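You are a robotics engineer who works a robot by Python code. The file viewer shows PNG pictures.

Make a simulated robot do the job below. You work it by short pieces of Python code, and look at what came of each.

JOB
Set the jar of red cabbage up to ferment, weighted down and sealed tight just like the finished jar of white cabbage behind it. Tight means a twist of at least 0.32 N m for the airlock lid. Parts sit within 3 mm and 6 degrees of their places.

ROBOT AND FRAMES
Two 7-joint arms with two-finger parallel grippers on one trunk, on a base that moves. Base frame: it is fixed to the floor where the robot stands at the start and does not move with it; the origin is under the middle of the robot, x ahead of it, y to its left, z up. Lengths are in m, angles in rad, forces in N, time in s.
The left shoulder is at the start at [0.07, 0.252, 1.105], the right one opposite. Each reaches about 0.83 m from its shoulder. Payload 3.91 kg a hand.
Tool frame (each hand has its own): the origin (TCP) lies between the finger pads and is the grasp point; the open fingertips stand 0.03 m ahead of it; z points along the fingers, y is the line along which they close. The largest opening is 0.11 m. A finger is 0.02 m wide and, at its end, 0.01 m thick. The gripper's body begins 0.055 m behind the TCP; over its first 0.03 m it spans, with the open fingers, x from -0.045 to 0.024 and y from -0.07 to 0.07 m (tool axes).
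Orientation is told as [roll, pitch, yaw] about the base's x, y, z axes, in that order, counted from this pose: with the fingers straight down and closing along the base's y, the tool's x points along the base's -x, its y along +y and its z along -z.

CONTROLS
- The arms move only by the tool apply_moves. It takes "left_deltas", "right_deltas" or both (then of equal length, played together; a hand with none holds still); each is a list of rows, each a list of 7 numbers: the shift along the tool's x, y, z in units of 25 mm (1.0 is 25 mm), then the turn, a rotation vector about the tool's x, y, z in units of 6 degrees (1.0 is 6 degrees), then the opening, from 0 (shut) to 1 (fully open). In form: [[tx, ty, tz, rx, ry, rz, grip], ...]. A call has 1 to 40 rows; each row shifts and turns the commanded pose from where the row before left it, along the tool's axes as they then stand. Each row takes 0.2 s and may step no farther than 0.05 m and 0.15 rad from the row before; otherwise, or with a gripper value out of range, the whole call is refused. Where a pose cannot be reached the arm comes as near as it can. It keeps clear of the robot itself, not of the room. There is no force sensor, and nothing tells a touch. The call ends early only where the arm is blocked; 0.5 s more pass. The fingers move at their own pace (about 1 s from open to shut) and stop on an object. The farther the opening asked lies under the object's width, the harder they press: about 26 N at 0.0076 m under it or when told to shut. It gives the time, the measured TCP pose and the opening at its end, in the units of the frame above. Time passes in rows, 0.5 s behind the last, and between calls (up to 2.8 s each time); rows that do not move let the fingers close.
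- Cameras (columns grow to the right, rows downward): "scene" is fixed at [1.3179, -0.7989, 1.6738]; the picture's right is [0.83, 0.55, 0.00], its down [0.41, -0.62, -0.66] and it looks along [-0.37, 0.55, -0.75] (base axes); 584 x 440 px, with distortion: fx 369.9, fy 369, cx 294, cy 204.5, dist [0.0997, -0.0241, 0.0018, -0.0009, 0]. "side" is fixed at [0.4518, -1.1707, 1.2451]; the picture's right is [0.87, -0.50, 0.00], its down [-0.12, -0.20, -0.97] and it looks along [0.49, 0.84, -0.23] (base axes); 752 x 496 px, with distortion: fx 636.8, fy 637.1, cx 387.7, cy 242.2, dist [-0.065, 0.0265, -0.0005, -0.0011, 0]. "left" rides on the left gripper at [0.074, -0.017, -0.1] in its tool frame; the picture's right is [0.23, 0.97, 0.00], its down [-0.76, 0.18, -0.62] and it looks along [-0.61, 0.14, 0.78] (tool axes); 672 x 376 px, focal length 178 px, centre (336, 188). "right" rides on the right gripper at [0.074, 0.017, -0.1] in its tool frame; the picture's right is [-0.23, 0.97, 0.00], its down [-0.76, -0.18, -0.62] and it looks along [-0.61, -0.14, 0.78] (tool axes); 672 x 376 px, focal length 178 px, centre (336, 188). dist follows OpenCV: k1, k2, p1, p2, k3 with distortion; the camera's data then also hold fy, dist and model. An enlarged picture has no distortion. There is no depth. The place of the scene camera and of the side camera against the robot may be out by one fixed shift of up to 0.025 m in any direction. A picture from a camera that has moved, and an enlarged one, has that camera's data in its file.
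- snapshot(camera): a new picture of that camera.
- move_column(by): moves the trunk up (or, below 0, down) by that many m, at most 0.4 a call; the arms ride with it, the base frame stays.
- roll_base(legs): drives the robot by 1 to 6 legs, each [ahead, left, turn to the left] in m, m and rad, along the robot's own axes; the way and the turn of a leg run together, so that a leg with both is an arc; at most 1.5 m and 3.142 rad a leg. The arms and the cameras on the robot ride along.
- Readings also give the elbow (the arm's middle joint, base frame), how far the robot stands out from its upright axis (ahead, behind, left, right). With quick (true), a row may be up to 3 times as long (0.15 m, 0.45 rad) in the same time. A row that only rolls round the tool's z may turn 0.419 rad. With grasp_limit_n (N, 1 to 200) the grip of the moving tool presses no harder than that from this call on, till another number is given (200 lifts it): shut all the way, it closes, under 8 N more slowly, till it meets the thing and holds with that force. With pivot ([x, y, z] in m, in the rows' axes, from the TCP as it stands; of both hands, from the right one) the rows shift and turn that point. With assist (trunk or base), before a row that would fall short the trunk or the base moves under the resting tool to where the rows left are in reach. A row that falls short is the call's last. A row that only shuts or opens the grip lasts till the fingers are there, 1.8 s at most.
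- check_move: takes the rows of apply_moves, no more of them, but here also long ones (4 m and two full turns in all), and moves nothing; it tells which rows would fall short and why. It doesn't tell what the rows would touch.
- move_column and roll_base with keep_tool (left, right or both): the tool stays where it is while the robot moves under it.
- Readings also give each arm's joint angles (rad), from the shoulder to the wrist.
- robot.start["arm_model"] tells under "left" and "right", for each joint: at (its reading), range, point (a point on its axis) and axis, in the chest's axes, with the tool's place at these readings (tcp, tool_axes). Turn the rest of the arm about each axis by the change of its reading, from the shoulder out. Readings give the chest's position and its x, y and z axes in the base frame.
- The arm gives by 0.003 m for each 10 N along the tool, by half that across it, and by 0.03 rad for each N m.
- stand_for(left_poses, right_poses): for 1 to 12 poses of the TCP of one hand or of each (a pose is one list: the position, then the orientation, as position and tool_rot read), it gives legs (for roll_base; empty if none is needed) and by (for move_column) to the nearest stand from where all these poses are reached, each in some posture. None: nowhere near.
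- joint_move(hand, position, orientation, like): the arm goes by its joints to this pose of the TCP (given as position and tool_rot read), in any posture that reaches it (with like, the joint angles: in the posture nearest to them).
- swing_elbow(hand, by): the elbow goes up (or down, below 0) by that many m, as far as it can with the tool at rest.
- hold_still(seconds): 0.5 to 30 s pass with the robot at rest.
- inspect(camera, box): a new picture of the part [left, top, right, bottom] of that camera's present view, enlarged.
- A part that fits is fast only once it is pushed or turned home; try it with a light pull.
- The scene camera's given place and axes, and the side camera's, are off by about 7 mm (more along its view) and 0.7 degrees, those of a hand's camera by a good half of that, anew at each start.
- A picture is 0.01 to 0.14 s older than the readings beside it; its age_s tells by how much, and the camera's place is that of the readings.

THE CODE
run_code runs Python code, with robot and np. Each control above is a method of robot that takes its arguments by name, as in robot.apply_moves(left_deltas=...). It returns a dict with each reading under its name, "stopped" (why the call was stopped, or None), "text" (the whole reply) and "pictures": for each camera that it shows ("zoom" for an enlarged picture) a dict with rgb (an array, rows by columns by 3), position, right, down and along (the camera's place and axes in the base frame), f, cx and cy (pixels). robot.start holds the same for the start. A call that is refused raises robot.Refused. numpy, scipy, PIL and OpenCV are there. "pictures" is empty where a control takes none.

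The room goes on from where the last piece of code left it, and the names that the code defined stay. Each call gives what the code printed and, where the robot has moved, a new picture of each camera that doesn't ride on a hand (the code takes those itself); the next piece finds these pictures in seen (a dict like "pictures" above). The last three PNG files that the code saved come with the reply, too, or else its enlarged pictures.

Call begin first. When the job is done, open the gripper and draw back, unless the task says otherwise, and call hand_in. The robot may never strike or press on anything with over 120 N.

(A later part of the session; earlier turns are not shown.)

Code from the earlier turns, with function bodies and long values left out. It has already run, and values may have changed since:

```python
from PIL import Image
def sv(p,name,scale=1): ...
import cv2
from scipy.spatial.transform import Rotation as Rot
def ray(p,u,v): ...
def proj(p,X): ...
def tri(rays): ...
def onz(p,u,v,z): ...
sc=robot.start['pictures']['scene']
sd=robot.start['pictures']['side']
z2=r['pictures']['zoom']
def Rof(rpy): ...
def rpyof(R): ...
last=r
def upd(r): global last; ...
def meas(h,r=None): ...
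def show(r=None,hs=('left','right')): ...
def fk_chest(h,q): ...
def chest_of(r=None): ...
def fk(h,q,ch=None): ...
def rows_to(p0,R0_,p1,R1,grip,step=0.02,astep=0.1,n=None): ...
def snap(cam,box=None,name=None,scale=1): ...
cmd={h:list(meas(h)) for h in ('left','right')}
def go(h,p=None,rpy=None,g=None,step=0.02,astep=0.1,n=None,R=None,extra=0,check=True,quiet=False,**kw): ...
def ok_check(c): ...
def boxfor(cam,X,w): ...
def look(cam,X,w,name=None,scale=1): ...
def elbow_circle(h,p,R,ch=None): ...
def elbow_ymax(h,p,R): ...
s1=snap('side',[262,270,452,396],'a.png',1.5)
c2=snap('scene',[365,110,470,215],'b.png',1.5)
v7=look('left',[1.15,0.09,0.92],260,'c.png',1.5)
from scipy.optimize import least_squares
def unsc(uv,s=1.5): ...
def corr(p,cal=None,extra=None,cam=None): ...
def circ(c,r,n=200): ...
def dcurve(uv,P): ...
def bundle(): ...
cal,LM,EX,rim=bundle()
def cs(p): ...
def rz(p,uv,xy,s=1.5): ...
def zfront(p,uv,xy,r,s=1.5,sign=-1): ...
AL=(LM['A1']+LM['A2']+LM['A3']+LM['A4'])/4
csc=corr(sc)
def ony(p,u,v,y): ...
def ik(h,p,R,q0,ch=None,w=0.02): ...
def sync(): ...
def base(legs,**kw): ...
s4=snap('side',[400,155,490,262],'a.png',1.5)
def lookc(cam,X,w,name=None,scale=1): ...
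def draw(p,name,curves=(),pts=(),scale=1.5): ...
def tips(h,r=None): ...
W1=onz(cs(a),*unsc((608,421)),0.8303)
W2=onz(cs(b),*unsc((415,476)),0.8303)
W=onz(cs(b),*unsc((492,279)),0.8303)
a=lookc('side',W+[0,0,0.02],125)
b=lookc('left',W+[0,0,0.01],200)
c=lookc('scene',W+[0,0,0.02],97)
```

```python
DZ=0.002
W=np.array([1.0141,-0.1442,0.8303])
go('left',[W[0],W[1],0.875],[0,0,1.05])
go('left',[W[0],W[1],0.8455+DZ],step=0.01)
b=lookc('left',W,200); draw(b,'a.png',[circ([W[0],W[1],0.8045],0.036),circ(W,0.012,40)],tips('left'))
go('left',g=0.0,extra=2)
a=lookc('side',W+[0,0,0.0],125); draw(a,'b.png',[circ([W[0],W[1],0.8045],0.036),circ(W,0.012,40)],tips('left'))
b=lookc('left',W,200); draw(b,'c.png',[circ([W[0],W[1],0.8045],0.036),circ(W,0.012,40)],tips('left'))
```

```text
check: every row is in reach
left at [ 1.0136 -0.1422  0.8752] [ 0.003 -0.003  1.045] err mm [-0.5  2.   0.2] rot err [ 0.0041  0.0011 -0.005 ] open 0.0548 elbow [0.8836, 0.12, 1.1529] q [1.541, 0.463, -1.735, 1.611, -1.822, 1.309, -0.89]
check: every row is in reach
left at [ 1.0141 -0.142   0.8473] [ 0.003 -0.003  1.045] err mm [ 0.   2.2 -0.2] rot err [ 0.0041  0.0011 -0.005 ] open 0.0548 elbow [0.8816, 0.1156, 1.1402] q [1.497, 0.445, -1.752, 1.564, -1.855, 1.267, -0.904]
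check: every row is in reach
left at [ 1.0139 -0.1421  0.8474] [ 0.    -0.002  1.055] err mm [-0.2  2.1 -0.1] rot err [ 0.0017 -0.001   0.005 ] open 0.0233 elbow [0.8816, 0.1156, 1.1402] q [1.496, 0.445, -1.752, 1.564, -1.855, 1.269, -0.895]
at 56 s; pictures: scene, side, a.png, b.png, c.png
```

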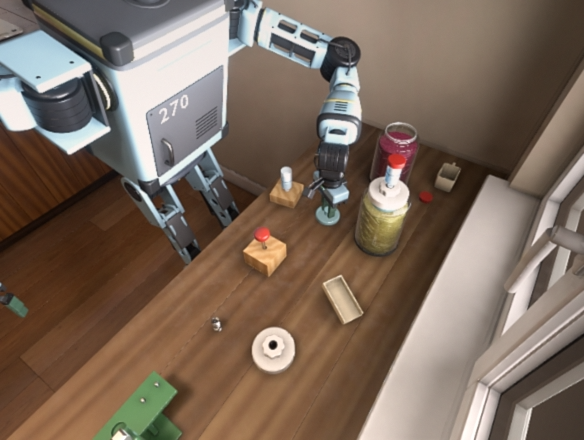

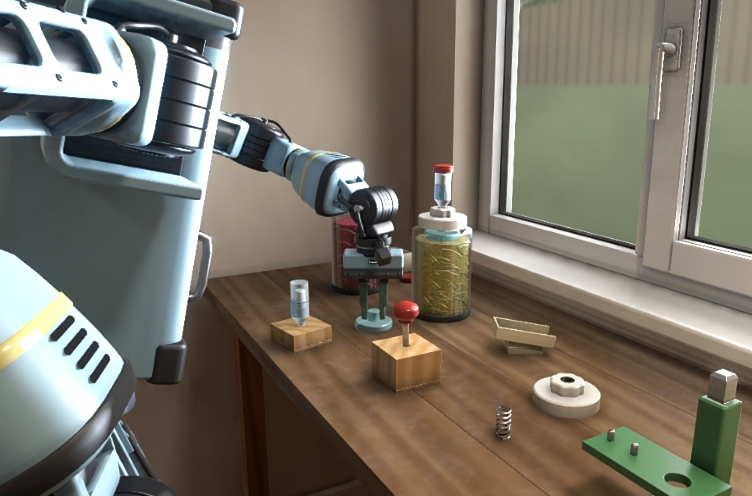

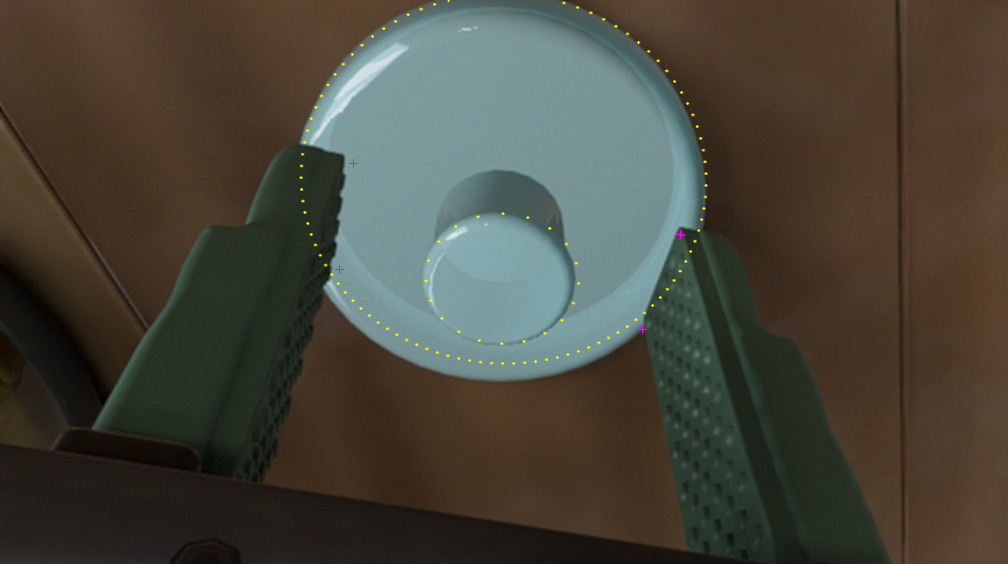

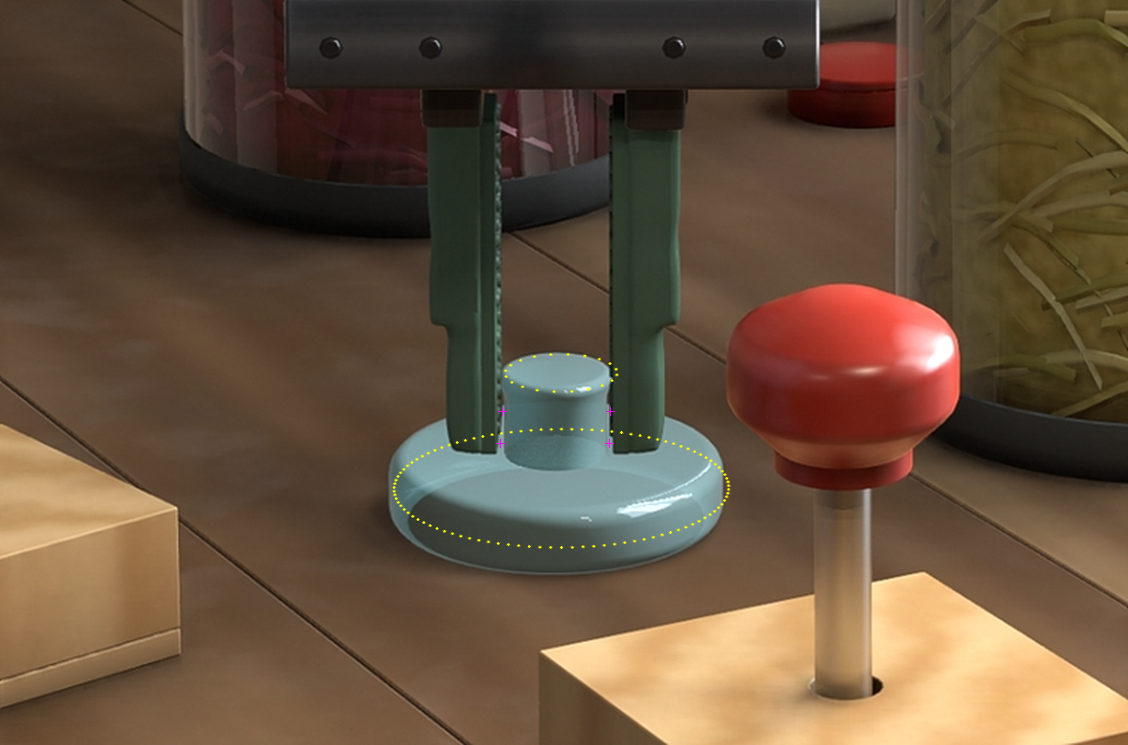

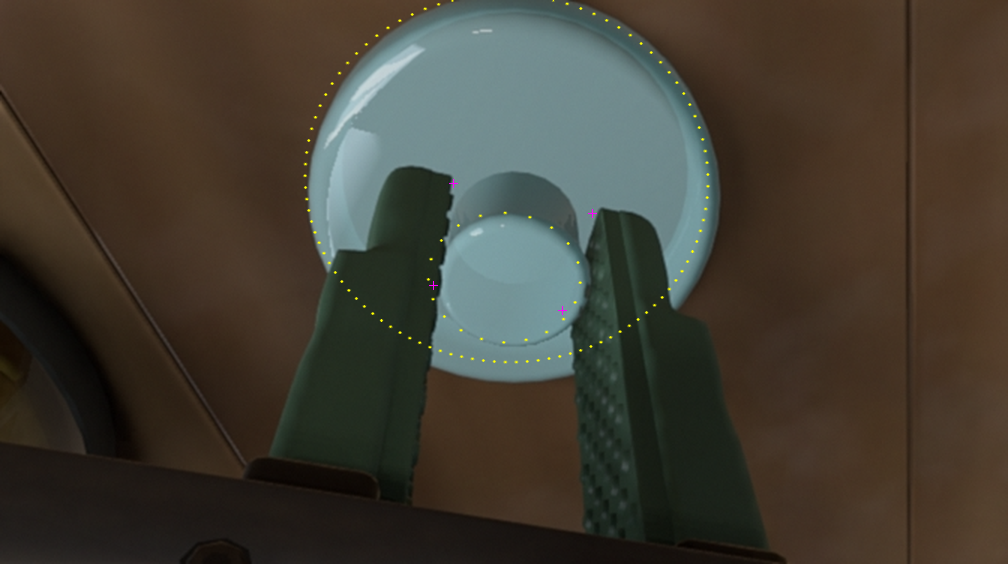

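```python
J=rim[:3].copy()
print(elbow_ymax('left',[J[0],J[1],1.08],Rof([0,0,1.05])))
go('left',[W[0],W[1],0.90],step=0.012)
go('left',[W[0]-0.01,W[1],1.09],step=0.025)
go('left',[J[0],J[1],1.09],step=0.02)
go('left',[J[0],J[1],1.058],step=0.01,extra=2)
def wcurves(xy,zb): return [circ([xy[0],xy[1],zb+0.007],0.036)]
rimc=[circ(J,0.0416)]
zb=1.058-0.05
a=lookc('side',J,125); draw(a,'a.png',rimc+wcurves(J,zb),tips('left'))
b=lookc('left',J+[0,0,0.01],240); draw(b,'b.png',rimc+wcurves(J,zb))
c=lookc('scene',J,97); draw(c,'c.png',rimc+wcurves(J,zb),tips('left'))
```

```text
0.22930069535556763
check: every row is in reach
left at [ 1.0157 -0.1432  0.9012] [ 0.    -0.002  1.055] err mm [1.6 1.  1.2] rot err [ 0.0017 -0.001   0.005 ] open 0.0233 elbow [0.8866, 0.1268, 1.1711] q [1.599, 0.478, -1.726, 1.653, -1.778, 1.342, -0.869]
check: every row is in reach
left at [ 1.0036 -0.1422  1.0911] [-0.    -0.005  1.053] err mm [-0.5  2.   1.1] rot err [ 0.0043 -0.0025  0.003 ] open 0.0233 elbow [0.8859, 0.1435, 1.263] q [1.888, 0.531, -1.543, 1.792, -1.485, 1.627, -0.819]
check: every row is in reach
left at [1.1019 0.0965 1.0918] [-0.002 -0.005  1.053] err mm [-1.1792  1.4529  1.8   ] rot err [ 0.0033 -0.0042  0.003 ] open 0.0233 elbow [0.8228, 0.2313, 1.2526] q [1.874, 0.852, -1.541, 1.391, -1.543, 1.66, -1.543]
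check: every row is in reach
left at [1.1017 0.0974 1.0589] [-0.002 -0.005  1.053] err mm [-1.3792  2.3529  0.9   ] rot err [ 0.0033 -0.0042  0.003 ] open 0.0233 elbow [0.825, 0.2335, 1.2403] q [1.819, 0.857, -1.553, 1.401, -1.569, 1.6, -1.539]
at 64 s; pictures: scene, side, a.png, b.png, c.png
```

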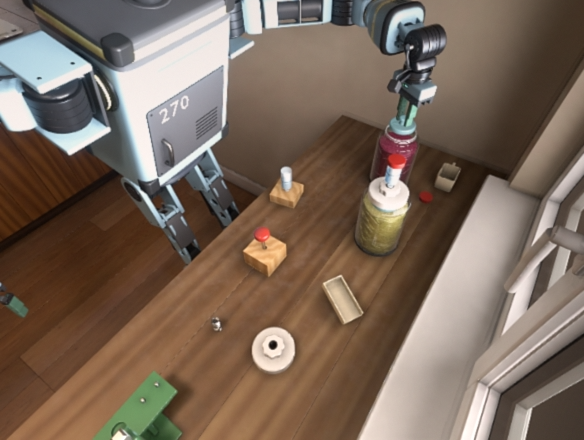

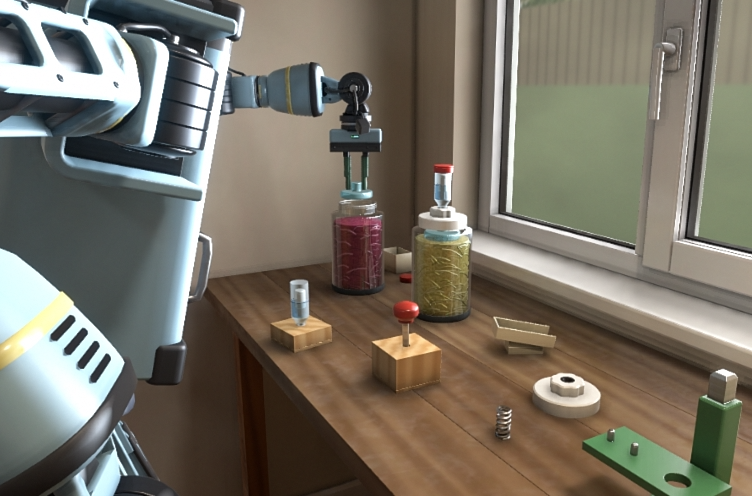

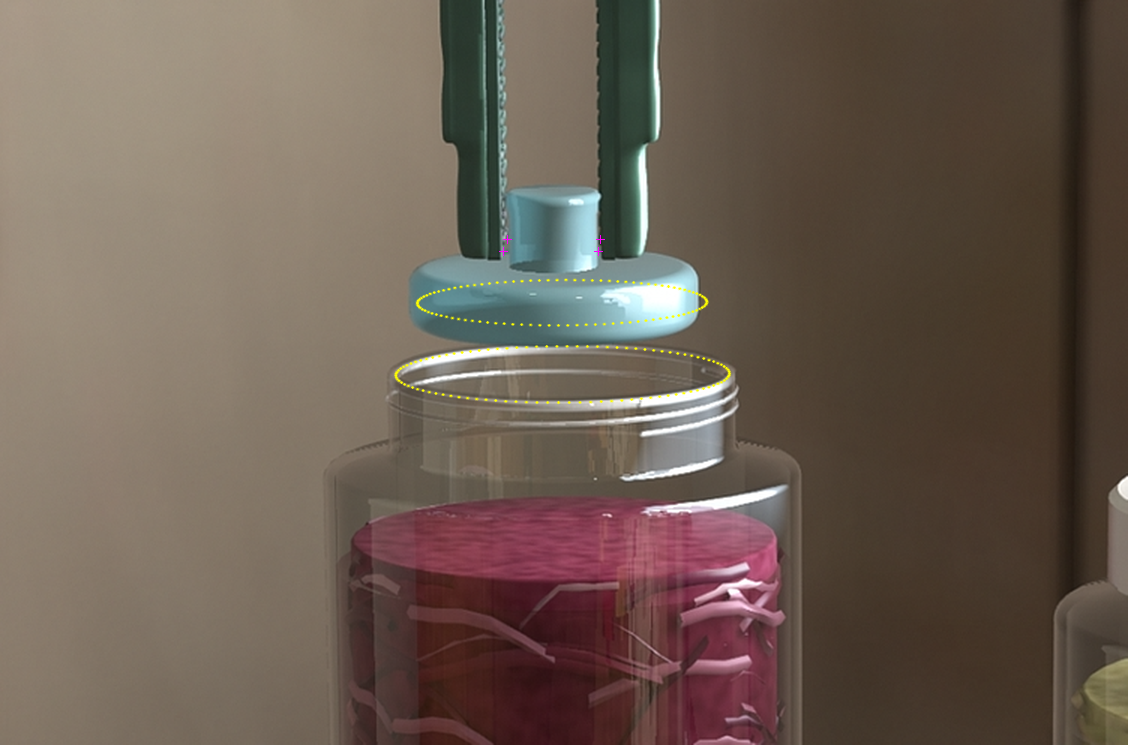

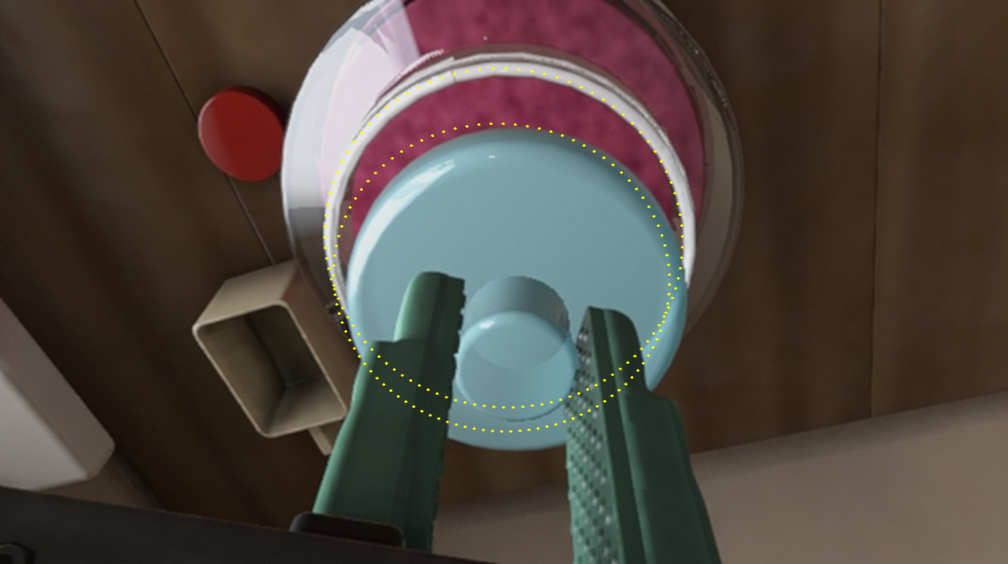

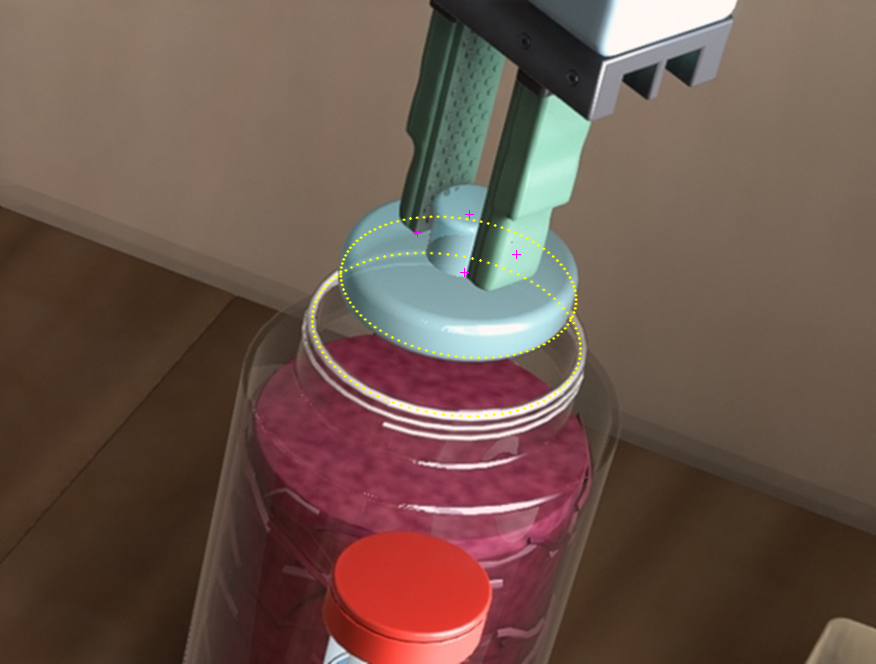

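```python
from scipy.ndimage import map_coordinates,gaussian_filter
from scipy.spatial import ConvexHull
def body(prof,X,tilt=(0,0),n=90):
    a=np.linspace(0,2*np.pi,n,endpoint=False)
    P=np.concatenate([np.stack([r*np.cos(a),r*np.sin(a),z+0*a],1) for r,z in prof])
    return Rot.from_rotvec([tilt[0],tilt[1],0]).apply(P)+X
def hull(q,P):
    U=proj(q,P); return U[ConvexHull(U).vertices]
def resample(H,n):
    H2=np.vstack([H,H[:1]]); s=np.r_[0,np.cumsum(np.linalg.norm(np.diff(H2,axis=0),axis=1))]; t=np.linspace(0,s[-1],n,endpoint=False)
    P=np.stack([np.interp(t,s,H2[:,0]),np.interp(t,s,H2[:,1])],1); T=np.roll(P,-1,0)-np.roll(P,1,0); T/=np.linalg.norm(T,axis=1)[:,None]
    N=np.stack([T[:,1],-T[:,0]],1); 
    if ((P-P.mean(0))*N).sum()<0: N=-N
    return P,N
def edges(p,H,score,rng=10,n=80,thr=0.25):
    S=gaussian_filter(score(np.asarray(p['rgb'],float)),0.7); P,N=resample(H,n); t=np.arange(-rng,rng+.01,0.25); out=[]
    for u,nn in zip(P,N):
        L=u+t[:,None]*nn
        if L.min()<1 or (L[:,0]>S.shape[1]-2).any() or (L[:,1]>S.shape[0]-2).any(): continue
        v=map_coordinates(S,[L[:,1],L[:,0]],order=1); g=-np.gradient(v); i=g.argmax()
        if 1<i<len(t)-2: out.append((*L[i],g[i]))
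    out=np.array(out); return out[out[:,2]>thr*np.percentile(out[:,2],80),:2]
def fitbody(views,prof,X0,score,free=(1,1,1,0,0),rng=10,it=2,tilt0=(0,0)):
    x=np.r_[X0,tilt0].astype(float); fr=np.array(free,bool)
    for k in range(it):
        E=[edges(p,hull(cs(p),body(prof,x[:3],x[3:])),score,rng if k==0 else 4) for p in views]
        def f(y):
            z=x.copy();z[fr]=y; P=body(prof,z[:3],z[3:]); o=[]
            for p,e in zip(views,E):
                H=hull(cs(p),P); o+=[dcurve(u,H) for u in e]
            return np.array(o)
        s=least_squares(f,x[fr],loss='cauchy',f_scale=1.0,x_scale=np.array([1e-3]*3+[.02]*2)[fr],diff_step=None); x[fr]=s.x
    return x,E,float(np.median(np.abs(s.fun)))
def drawfit(p,name,prof,x,E=(),scale=1.5):
    im=np.asarray(Image.fromarray(np.asarray(p['rgb']).astype(np.uint8)).resize((int(p['rgb'].shape[1]*scale),int(p['rgb'].shape[0]*scale)),Image.LANCZOS)).copy()
    P,_=resample(hull(cs(p),body(prof,x[:3],x[3:])),120)
    for U,col in ((P,(255,255,0)),(E,(255,0,255))):
        for u in U: cv2.circle(im,tuple(int(round(v*16)) for v in (u+.5)*scale-.5),14,col,-1,cv2.LINE_AA,4)
    Image.fromarray(im).save(name)
WP=[(0.031,0),(0.0345,0.0015),(0.036,0.005),(0.036,0.010),(0.0345,0.0135),(0.031,0.015)]
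teal=lambda I:(I[...,1]+I[...,2])/2-I[...,0]
x,E,m=fitbody([a,c],WP,[J[0],J[1]+0.003,zb],teal); print(x,(x[:2]-J[:2])*1000,m)
x2,E2,m=fitbody([b],WP,x[:3],teal,free=(1,1,0,0,0)); print(x2,(x2[:2]-J[:2])*1000,m)
drawfit(a,'a.png',WP,x,E[0]);drawfit(c,'c.png',WP,x,E[1]);drawfit(b,'b.png',WP,x2,E2[0])
def fitrim(p,pts,z=None,r=0.0416):
    f=lambda y:[dcurve(unsc(u),proj(cs(p),circ([y[0],y[1],J[2]],r))) for u in pts]
    s=least_squares(f,J[:2],x_scale=1e-3); return s.x,s.fun
print('rim in hand cam',(fitrim(b,[(330,225),(688,230),(505,67),(390,105),(630,112)])[0]-J[:2])*1000)
```

```text
[1.1016 0.0972 1.0087 0.     0.    ] [-1.4331  2.1041] 0.4947446279348898
[1.1003 0.0971 1.0087 0.     0.    ] [-2.7413  2.1024] 0.5982228628098352
rim in hand cam [-1.3709 -0.0439]
at 64 s; pictures: a.png, c.png, b.png
```

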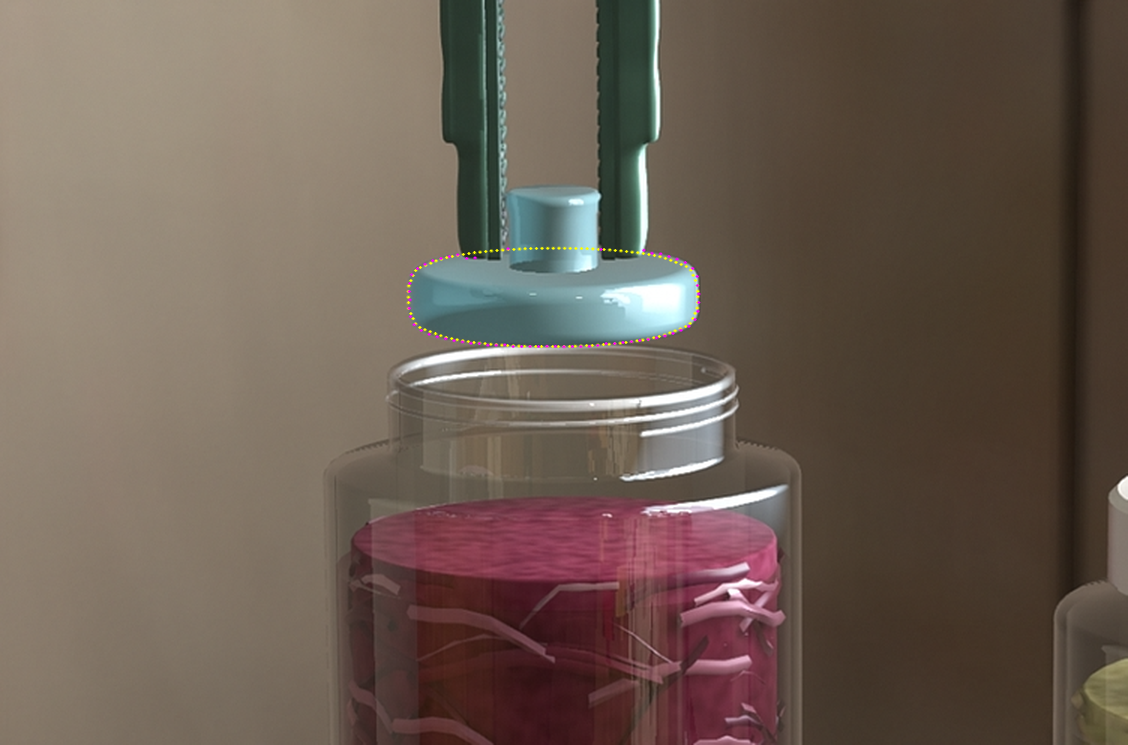

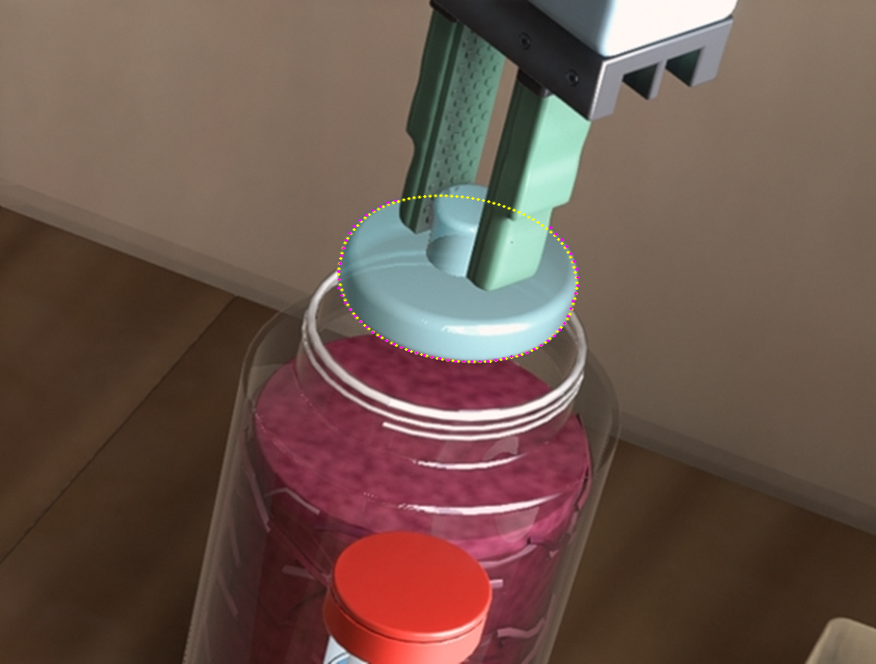

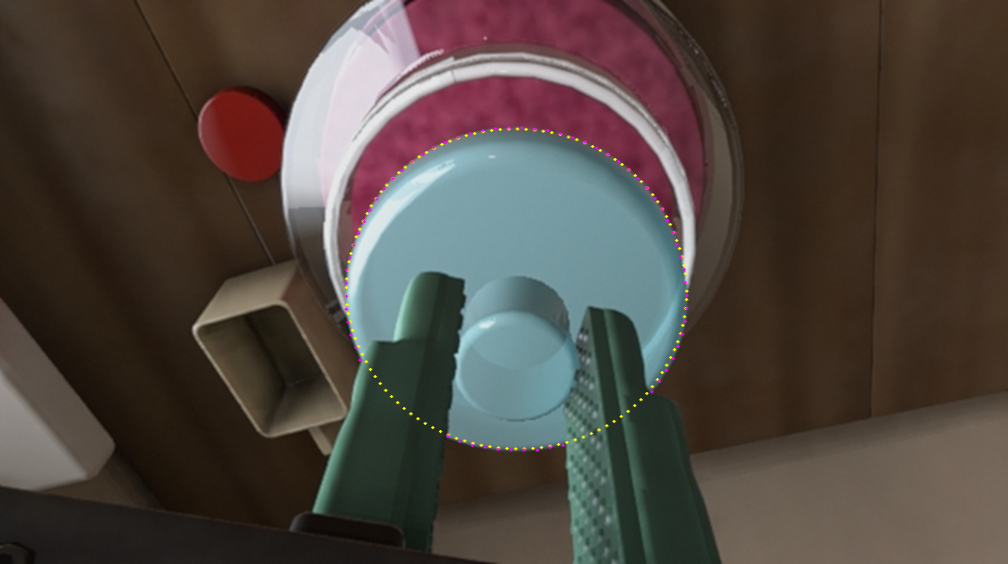

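```python
def rel(h,d,**kw): return go(h,cmd[h][0]+np.array(d,float),**kw)
rel('left',[0.0014,-0.0021,-0.005],extra=1)
a=lookc('side',J,125);c=lookc('scene',J,97)
x,E,m=fitbody([a,c],WP,[J[0],J[1],1.0037],teal); print(x,(x[:2]-J[:2])*1000,m)
assert np.abs(x[:2]-J[:2]).max()<0.0015
rel('left',[0,0,-0.043],step=0.005,extra=1)
a=lookc('side',J-[0,0,0.02],125);c=lookc('scene',J-[0,0,0.02],97)
x,E,m=fitbody([a,c],WP,[J[0],J[1],0.9607],teal); print(x,(x[:2]-J[:2])*1000,m)
drawfit(a,'a.png',WP,x,E[0]);drawfit(c,'c.png',WP,x,E[1]); b=lookc('left',J-[0,0,0.03],280,'b.png',1.5)
```

```text
check: every row is in reach
left at [1.1041 0.0961 1.0537] [ 0.    -0.003  1.054] err mm [-0.3792  3.1529  0.7   ] rot err [ 0.0026 -0.0015  0.004 ] open 0.0233 elbow [0.8266, 0.2285, 1.2381] q [1.812, 0.852, -1.555, 1.396, -1.573, 1.592, -1.538]
[1.1031 0.0955 1.0038 0.     0.    ] [-0.0112  0.4264] 0.481781228006479
check: every row is in reach
left at [1.104  0.0954 1.0121] [-0.001 -0.003  1.05 ] err mm [-0.4792  2.4529  2.1   ] rot err [ 0.0021 -0.0024 -0.    ] open 0.0233 elbow [0.8279, 0.2288, 1.2236] q [1.761, 0.848, -1.602, 1.393, -1.592, 1.501, -1.538]
[1.1031 0.0951 0.9607 0.     0.    ] [-0.0231  0.0953] 0.46722236270932677
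at 67 s; pictures: scene, side, a.png, c.png, b.png
```

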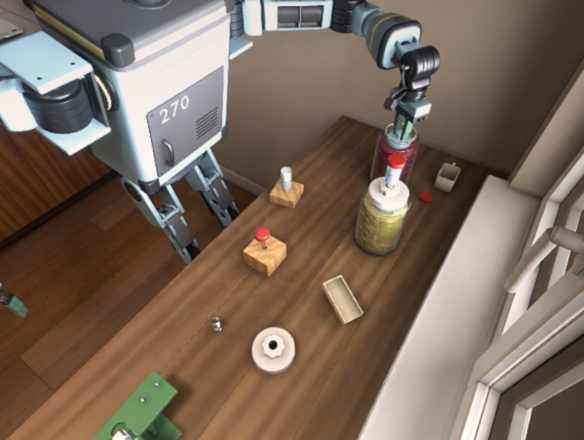

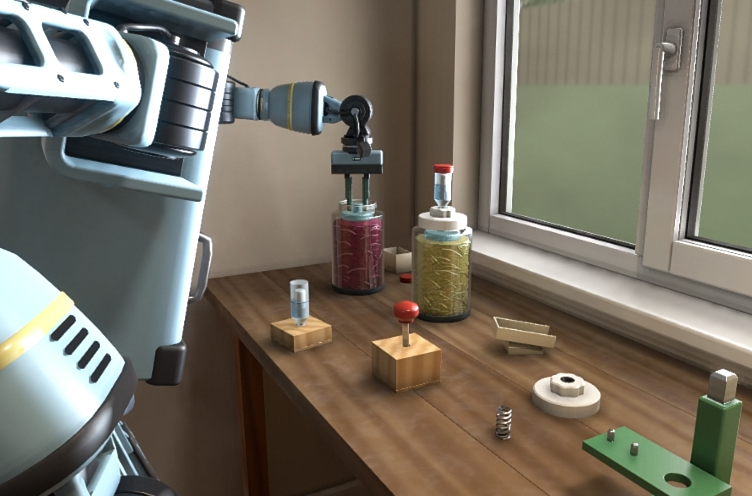

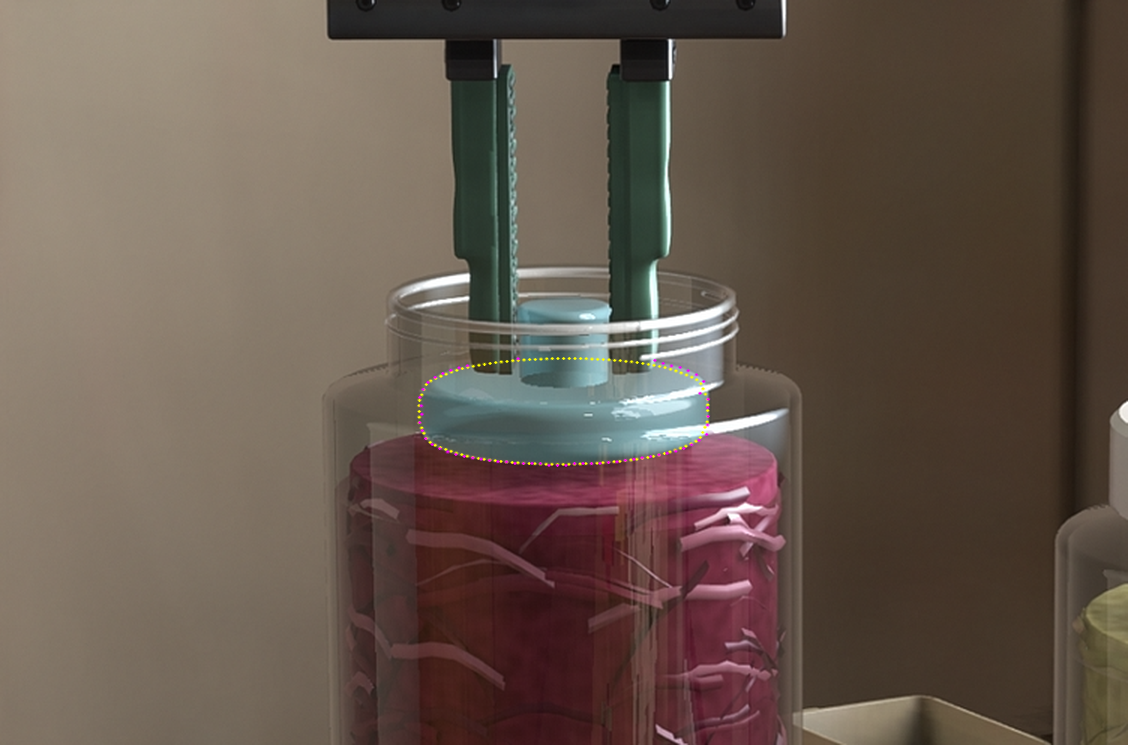

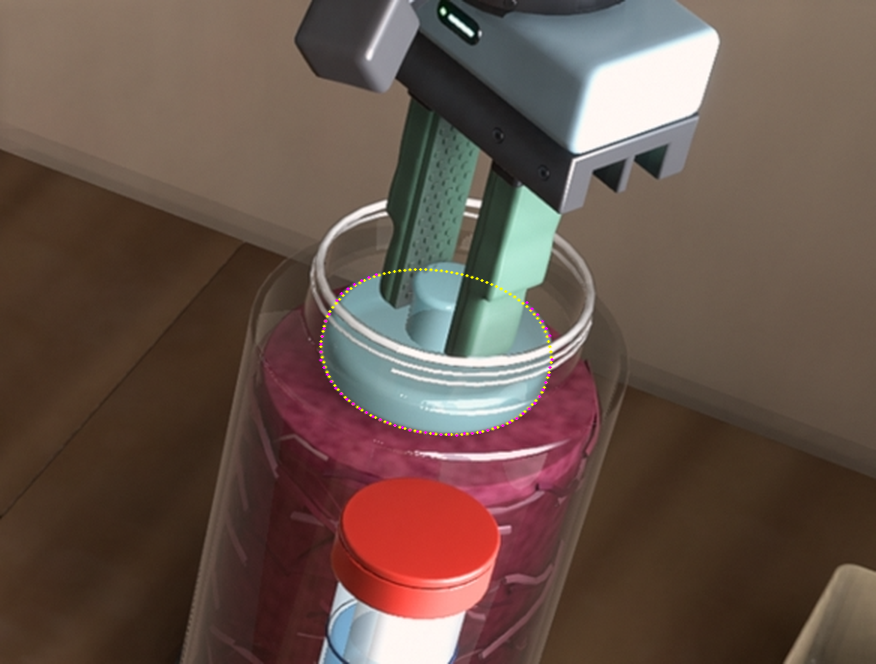

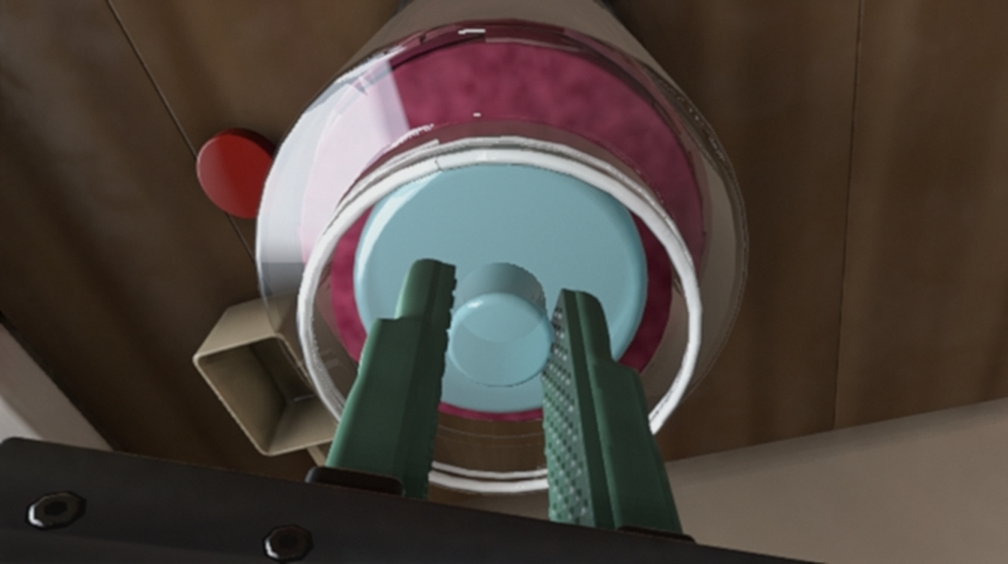

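```python
def fixed(X,ws=125,wc=97): return lookc('side',X,ws),lookc('scene',X,wc)
for dz in (-0.005,-0.0025):
    rel('left',[0,0,dz],step=0.002,extra=1,quiet=True)
    a,c=fixed(J-[0,0,0.02]); x,E,m=fitbody([a,c],WP,[J[0],J[1],0.955],teal); print(cmd['left'][0],x,(x[:2]-J[:2])*1000,m)
go('left',g=0.32,extra=3)
a,c=fixed(J-[0,0,0.02]); x,E,m=fitbody([a,c],WP,[J[0],J[1],0.955],teal); print(x,(x[:2]-J[:2])*1000,m)
rel('left',[0,0,0.04],step=0.008)
rel('left',[0,0,0.06],step=0.02)
a,c=fixed(J-[0,0,0.02]); x,E,m=fitbody([a,c],WP,[J[0],J[1],0.955],teal); print(x,(x[:2]-J[:2])*1000,m)
drawfit(a,'a.png',WP,x,E[0]);drawfit(c,'c.png',WP,x,E[1])
# reference jar
WJ=tri([ray(cs(s4),*unsc((552,77))),ray(cs(c2),*unsc((315,311)))]); print('white cap top',WJ); WJ=WJ[0]
xr,E,m=fitbody([s4],WP,[WJ[0],WJ[1],0.955],teal,free=(0,0,1,0,0)); print('reference weight',xr)
print([rz(s4,u,WJ) for u in [(483,77),(622,77),(482,115),(620,115),(492,150),(614,150),(490,308),(604,312),(514,345),(579,345),(510,366),(582,366),(457,378),(636,378),(376,430),(715,430),(376,490),(714,490),(333,520),(754,520),(357,585),(731,585)]])
print('front z: lid',[zfront(s4,u,WJ,0.048) for u in [(545,461),(545,525)]],'cap',[zfront(s4,u,WJ,0.0195) for u in [(552,88),(552,126)]],'line',zfront(s4,(549,213),WJ,0.016),'line new',zfront(s1,(228,195),AL,0.016))
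```

```text
[1.1045 0.0929 1.005 ] [1.1032 0.0954 0.9551 0.     0.    ] [0.088  0.3279] 0.41102931780282304
[1.1045 0.0929 1.0025] [1.1033 0.0954 0.9549 0.     0.    ] [0.245  0.3242] 0.41107168633531144
check: every row is in reach
left at [1.1042 0.0955 1.0037] [ 0.003 -0.003  1.053] err mm [-0.2792  2.5529  1.2   ] rot err [0.0041 0.0011 0.003 ] open 0.0354 elbow [0.8255, 0.2296, 1.2224] q [1.747, 0.845, -1.606, 1.386, -1.597, 1.489, -1.541]
[1.1034 0.0953 0.9549 0.     0.    ] [0.2814 0.2158] 0.4821118635058214
check: every row is in reach
left at [1.1034 0.0945 1.0459] [ 0.001 -0.003  1.053] err mm [-1.0792  1.5529  3.4   ] rot err [ 0.0031 -0.0006  0.003 ] open 0.0354 elbow [0.8275, 0.2306, 1.2333] q [1.808, 0.852, -1.578, 1.4, -1.571, 1.567, -1.536]
check: every row is in reach
left at [1.1045 0.095  1.1038] [ 0.001 -0.003  1.053] err mm [0.0208 2.0529 1.3   ] rot err [ 0.0031 -0.0006  0.003 ] open 0.0354 elbow [0.8293, 0.2261, 1.2588] q [1.895, 0.838, -1.536, 1.375, -1.534, 1.682, -1.545]
[1.1034 0.0953 0.955  0.     0.    ] [0.2724 0.2945] 0.7817550998428122
white cap top (array([ 1.1698, -0.1411,  1.0991]), [0.000683463275214178, 0.0006834632752141044])
reference weight [ 1.1698 -0.1411  0.9549  0.      0.    ]
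[array([ -18.7, 1098.5]), array([  19.9, 1098.9]), array([ -18.8, 1087.8]), array([  19.7, 1088.3]), array([ -15.8, 1078. ]), array([  18.2, 1078.5]), array([ -15.6, 1033.1]), array([  16.6, 1032.5]), array([  -8.6, 1022.6]), array([   9.8, 1022.9]), array([  -9.6, 1016.6]), array([  10.8, 1016.9]), array([ -24.5, 1012.9]), array([  26.1, 1013.8]), array([-47.3, 997.7]), array([ 48.7, 999.5]), array([-47.1, 980.2]), array([ 49. , 982.2]), array([-59.3, 971.4]), array([ 60.5, 973.9]), array([-52.2, 952.3]), array([ 54.6, 954.7])]
front z: lid [998.9, 980.9] cap [1097.8, 1087.3] line 1062.7 line new 874.7
at 72 s; pictures: scene, side, a.png, c.png
```

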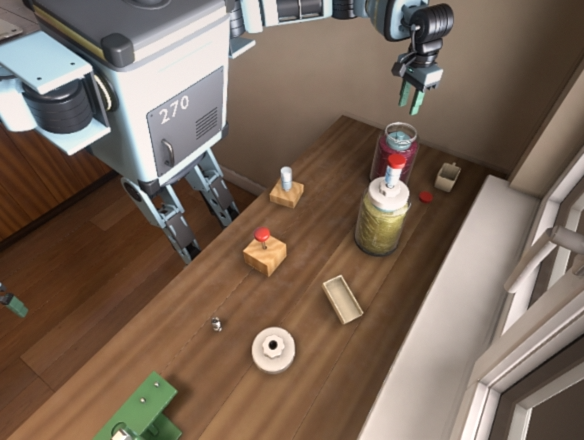

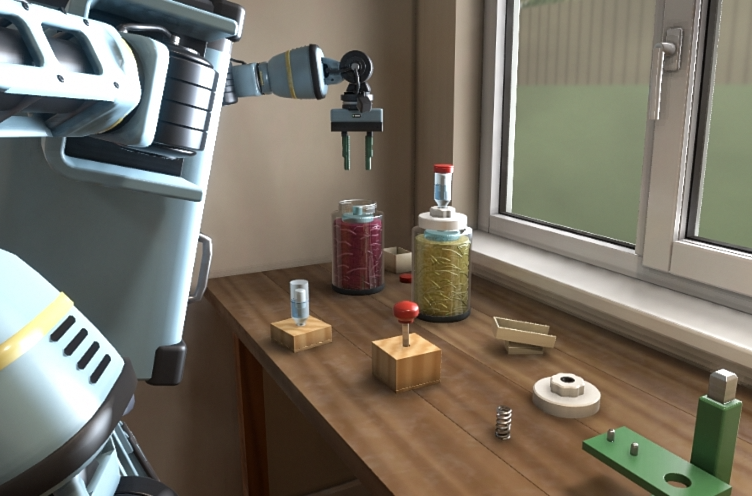

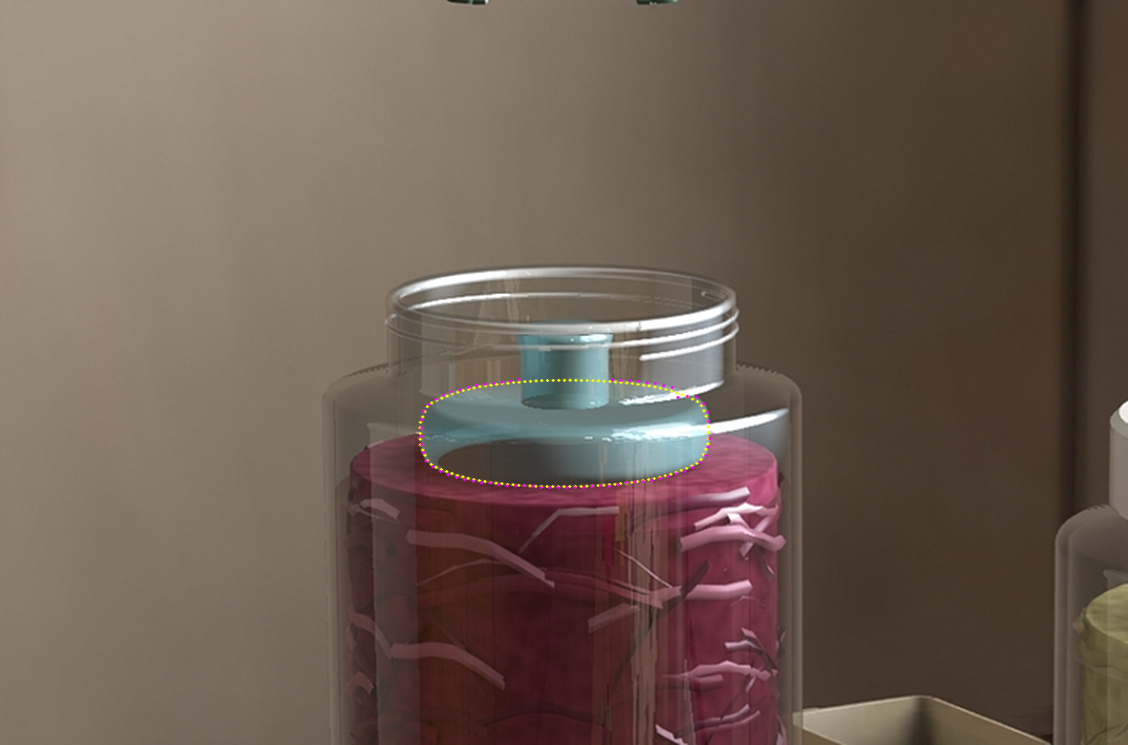

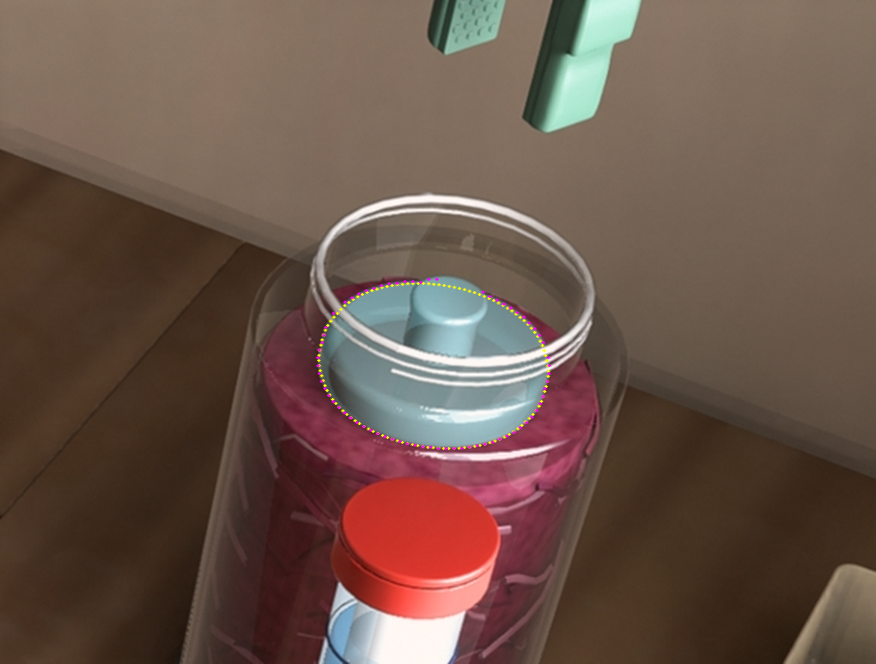

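```python
p0=dict(position=np.array([0.3891,-0.2428,1.1384]),right=np.array([.2267,.9739,0.0002]),down=np.array([.7626,-.1776,.622]),along=np.array([.6059,-.1409,-.783]),f=177.7,cx=336,cy=188)
print('table legs',[onz(p0,*unsc(u),0)[:2] for u in [(655,182),(472,215),(310,250),(180,278),(495,290),(245,332)]])
sl=tri([ray(cs(v7),*unsc((541,517))),ray(cs(z2|{'cam':'scene'}),*unsc((500,252)))]); print('sill corner',sl)
print('sill edge',onz(cs(v7),*unsc((80,450)),sl[0][2]),onz(csc,400,360,sl[0][2]))
K=LM['K'].copy()
def cyl_dist(P,c,r,z0,z1):
    d=np.linalg.norm(P[:,:2]-np.array(c[:2]),axis=1)-r; dz=np.maximum(P[:,2]-z1,z0-P[:,2])
    return np.where((d<0)&(dz<0),np.maximum(d,dz),np.hypot(np.maximum(d,0),np.maximum(dz,0)))
def box_dist(P,lo,hi):
    d=np.maximum(np.array(lo)-P,P-np.array(hi)); return np.linalg.norm(np.maximum(d,0),axis=1)+np.minimum(d.max(1),0)
OB={'redjar':lambda P:np.minimum(cyl_dist(P,J,0.0615,0.8,0.98),cyl_dist(P,J,0.045,0.8,1.0)),
'white':lambda P:np.minimum(np.minimum(cyl_dist(P,WJ,0.0615,0.8,1.003),cyl_dist(P,WJ,0.025,0.8,1.02)),cyl_dist(P,WJ,0.02,0.8,1.102)),
'cup':lambda P:box_dist(P,[1.23,0.143,0.8],[1.286,0.24,0.855]),'sill':lambda P:box_dist(P,[sl[0][0]-0.005,-2,0.82],[2,0.3,sl[0][2]+0.005]),
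'wall':lambda P:0.372-P[:,1],'airlock':lambda P:np.minimum(cyl_dist(P,AL,0.017,0.8,0.912),cyl_dist(P,AL,0.057,0.8,0.831)),'knob':lambda P:np.minimum(cyl_dist(P,[0.948,-0.368],0.022,0.8,0.93),cyl_dist(P,[0.948,-0.368],0.057,0.8,0.855))}
def tube(A,B,r,n=8):
    u=(B-A)/np.linalg.norm(B-A); e=np.cross(u,[0.3,0.2,1.]); e/=np.linalg.norm(e); f=np.cross(u,e); a=np.linspace(0,2*np.pi,24,endpoint=False)
    return np.concatenate([A+(B-A)*t+r*(np.cos(a)[:,None]*e+np.sin(a)[:,None]*f) for t in np.linspace(0,1,n)])
def gbox(lo,hi): return np.stack(np.meshgrid(*[np.linspace(l,h,7) for l,h in zip(lo,hi)]),-1).reshape(-1,3)
def armpts(p,R,E,op=0.06,h='left'):
    Wr=p-0.19*R[:,2]; u=(E-Wr)/np.linalg.norm(E-Wr); s=-1 if h=='left' else 1
    hand=np.concatenate([gbox([-0.046,-0.07,-0.105],[0.025,0.07,-0.055]),gbox([0.055,s*0.017-0.018,-0.125],[0.095,s*0.017+0.018,-0.085]),gbox([-0.01,-op/2-0.015,-0.055],[0.01,op/2+0.015,0.03])])@R.T+p
    return {'hand':hand,'wrist':np.concatenate([tube(p-0.105*R[:,2],Wr-0.035*R[:,2],0.052),tube(Wr,Wr+0.07*u,0.05)]),'fore':np.concatenate([tube(Wr+0.065*u,Wr+0.21*u,0.07),tube(Wr+0.21*u,E+0.05*u,0.07)])}
def clear(p,R,E,op=0.06,h='left',skip=()):
    A=armpts(p,R,E,op,h); o=[(round(float(f(P).min()),3),k,n) for k,P in A.items() for n,f in OB.items() if (k,n) not in skip]; return sorted(o)[:4]
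def elbow_at(S,p,R,phi,L1=0.334,L2=0.309):
    Wr=p-0.19*R[:,2];d=np.linalg.norm(Wr-S);u=(Wr-S)/d;a=(L1**2-L2**2+d*d)/(2*d);rr=np.sqrt(max(L1**2-a*a,0))
    l=np.cross([0,0,1],u);l/=np.linalg.norm(l);up=np.cross(u,l)
    return S+a*u+rr*(np.cos(phi)*l+np.sin(phi)*up),d
pk=np.array([K[0],K[1],0.831])
for S in ([0.70,0.0,1.245],[0.72,-0.1,1.245],[0.72,-0.1,1.19],[0.76,-0.2,1.245]):
    for phi in (0.2,0.8,1.57):
        E,d=elbow_at(np.array(S),pk,Rof([0,0,3.14]),phi); print(S,phi,round(d,3),E,clear(pk,Rof([0,0,3.14]),E))
```

```text
table legs [array([0.8899, 0.2909]), array([ 0.8567, -0.5019]), array([ 0.8512, -1.3424]), array([ 0.8455, -2.1414]), array([ 1.3121, -0.5105]), array([ 1.2897, -2.1562])]
sill corner (array([1.3564, 0.1996, 0.8659]), [0.004283148604897134, 0.004283148604897157])
sill edge [ 1.3639 -0.152   0.8659] [ 1.3523 -0.446   0.8659]
[0.7, 0.0, 1.245] 0.2 0.583 [0.9676 0.1772 1.1526] [(-0.006, 'fore', 'redjar'), (0.007, 'wrist', 'redjar'), (0.014, 'hand', 'cup'), (0.021, 'hand', 'redjar')]
[0.7, 0.0, 1.245] 0.8 0.583 [1.0004 0.1434 1.2177] [(0.008, 'fore', 'redjar'), (0.014, 'hand', 'cup'), (0.016, 'wrist', 'redjar'), (0.021, 'hand', 'redjar')]
[0.7, 0.0, 1.245] 1.57 0.583 [1.0298 0.0523 1.2532] [(0.014, 'hand', 'cup'), (0.016, 'wrist', 'redjar'), (0.021, 'hand', 'redjar'), (0.024, 'fore', 'redjar')]
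[0.72, -0.1, 1.245] 0.2 0.588 [0.9535 0.1198 1.1517] [(-0.006, 'fore', 'redjar'), (0.005, 'wrist', 'redjar'), (0.014, 'hand', 'cup'), (0.021, 'hand', 'redjar')]
[0.72, -0.1, 1.245] 0.8 0.588 [0.9903 0.0938 1.2142] [(0.007, 'fore', 'redjar'), (0.014, 'hand', 'cup'), (0.016, 'wrist', 'redjar'), (0.021, 'hand', 'redjar')]
[0.72, -0.1, 1.245] 1.57 0.588 [1.0342 0.0133 1.2483] [(0.014, 'hand', 'cup'), (0.016, 'wrist', 'redjar'), (0.021, 'hand', 'redjar'), (0.022, 'fore', 'redjar')]
[0.72, -0.1, 1.19] 0.2 0.569 [0.9469 0.1375 1.1297] [(-0.014, 'fore', 'redjar'), (0.0, 'wrist', 'redjar'), (0.014, 'hand', 'cup'), (0.021, 'hand', 'redjar')]
[0.72, -0.1, 1.19] 0.8 0.569 [0.983  0.1055 1.2038] [(0.003, 'fore', 'redjar'), (0.014, 'hand', 'cup'), (0.016, 'wrist', 'redjar'), (0.021, 'hand', 'redjar')]
[0.72, -0.1, 1.19] 1.57 0.569 [1.03   0.0118 1.2441] [(0.014, 'hand', 'cup'), (0.016, 'wrist', 'redjar'), (0.02, 'fore', 'redjar'), (0.021, 'hand', 'redjar')]
[0.76, -0.2, 1.245] 0.2 0.594 [0.952  0.0564 1.1505] [(-0.006, 'fore', 'redjar'), (0.005, 'wrist', 'redjar'), (0.014, 'hand', 'cup'), (0.021, 'hand', 'redjar')]
[0.76, -0.2, 1.245] 0.8 0.594 [0.9906 0.039  1.2096] [(0.006, 'fore', 'redjar'), (0.014, 'hand', 'cup'), (0.016, 'wrist', 'redjar'), (0.021, 'hand', 'redjar')]
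[0.76, -0.2, 1.245] 1.57 0.594 [ 1.046  -0.0275  1.2417] [(0.014, 'hand', 'cup'), (0.016, 'wrist', 'redjar'), (0.021, 'hand', 'redjar'), (0.025, 'fore', 'redjar')]
at 72 s; pictures: none, as the robot has not moved
```

```python
go('left',[1.11,0.075,1.11],[0,0,2.1],g=0.48,astep=0.14)
go('left',[1.11,0.075,1.11],[0,0,3.08],astep=0.14)
base([[0.12,0.01,0]])
r=upd(robot.swing_elbow(hand='left',by=0.16)); show(hs=['left'])
def cl(h='left',skip=()): return clear(*meas(h),np.array(last[h+'_elbow']),last[h+'_opening'],h,skip)
print(cl())
b=lookc('left',K,300); draw(b,'a.png',[circ(K,0.0195,60),circ(J,0.0416)])
```

```text
check: every row is in reach
left at [1.1093 0.0772 1.1129] [-0.001  0.003  2.1  ] err mm [-0.7  2.2  2.9] rot err [-0.0021 -0.0024  0.    ] open 0.0534 elbow [0.8342, 0.2186, 1.2651] q [1.911, 0.796, -1.545, 1.356, -1.518, 1.686, -0.475]
check: every row is in reach
left at [1.1088 0.0768 1.113 ] [0.001 0.003 3.082] err mm [-1.2  1.8  3. ] rot err [-0.0012 -0.0029  0.002 ] open 0.0534 elbow [0.8357, 0.2149, 1.2684] q [1.939, 0.799, -1.576, 1.365, -1.501, 1.674, 0.511]
left [1.2353 0.0875 1.1097] [-0.001 -0.005  3.075] open 0.0534 elbow [0.957  0.2276 1.2693] q [ 1.939  0.799 -1.576  1.363 -1.501  1.676  0.508]
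right [ 0.6013 -0.8198  0.8007] [-0.002  0.005 -0.993] open 0.11 elbow [ 0.484  -0.7464  1.2658] q [ 1.548  2.335 -2.487  1.902 -1.824  0.475 -2.525]
t 77.1 base [0.6815, -0.2415, -0.004] chest [0.6887, -0.2416, 1.2385] trunk [-0.487, 0.027] out [0.657, 0.28, 0.536, 0.636]
left [1.2302 0.0876 1.1129] [0.    0.003 3.079] open 0.0534 elbow [0.9486 0.1744 1.3974] q [ 2.461  0.571 -2.553  1.358 -0.871  1.204  0.318]
t 79.2 base [0.6815, -0.2415, -0.004] chest [0.6828, -0.2411, 1.241] trunk [-0.487, 0.027] out [0.652, 0.28, 0.496, 0.636]
[(0.11, 'hand', 'redjar'), (0.117, 'fore', 'wall'), (0.154, 'hand', 'white'), (0.201, 'wrist', 'white')]
at 79 s; pictures: scene, side, a.png
```

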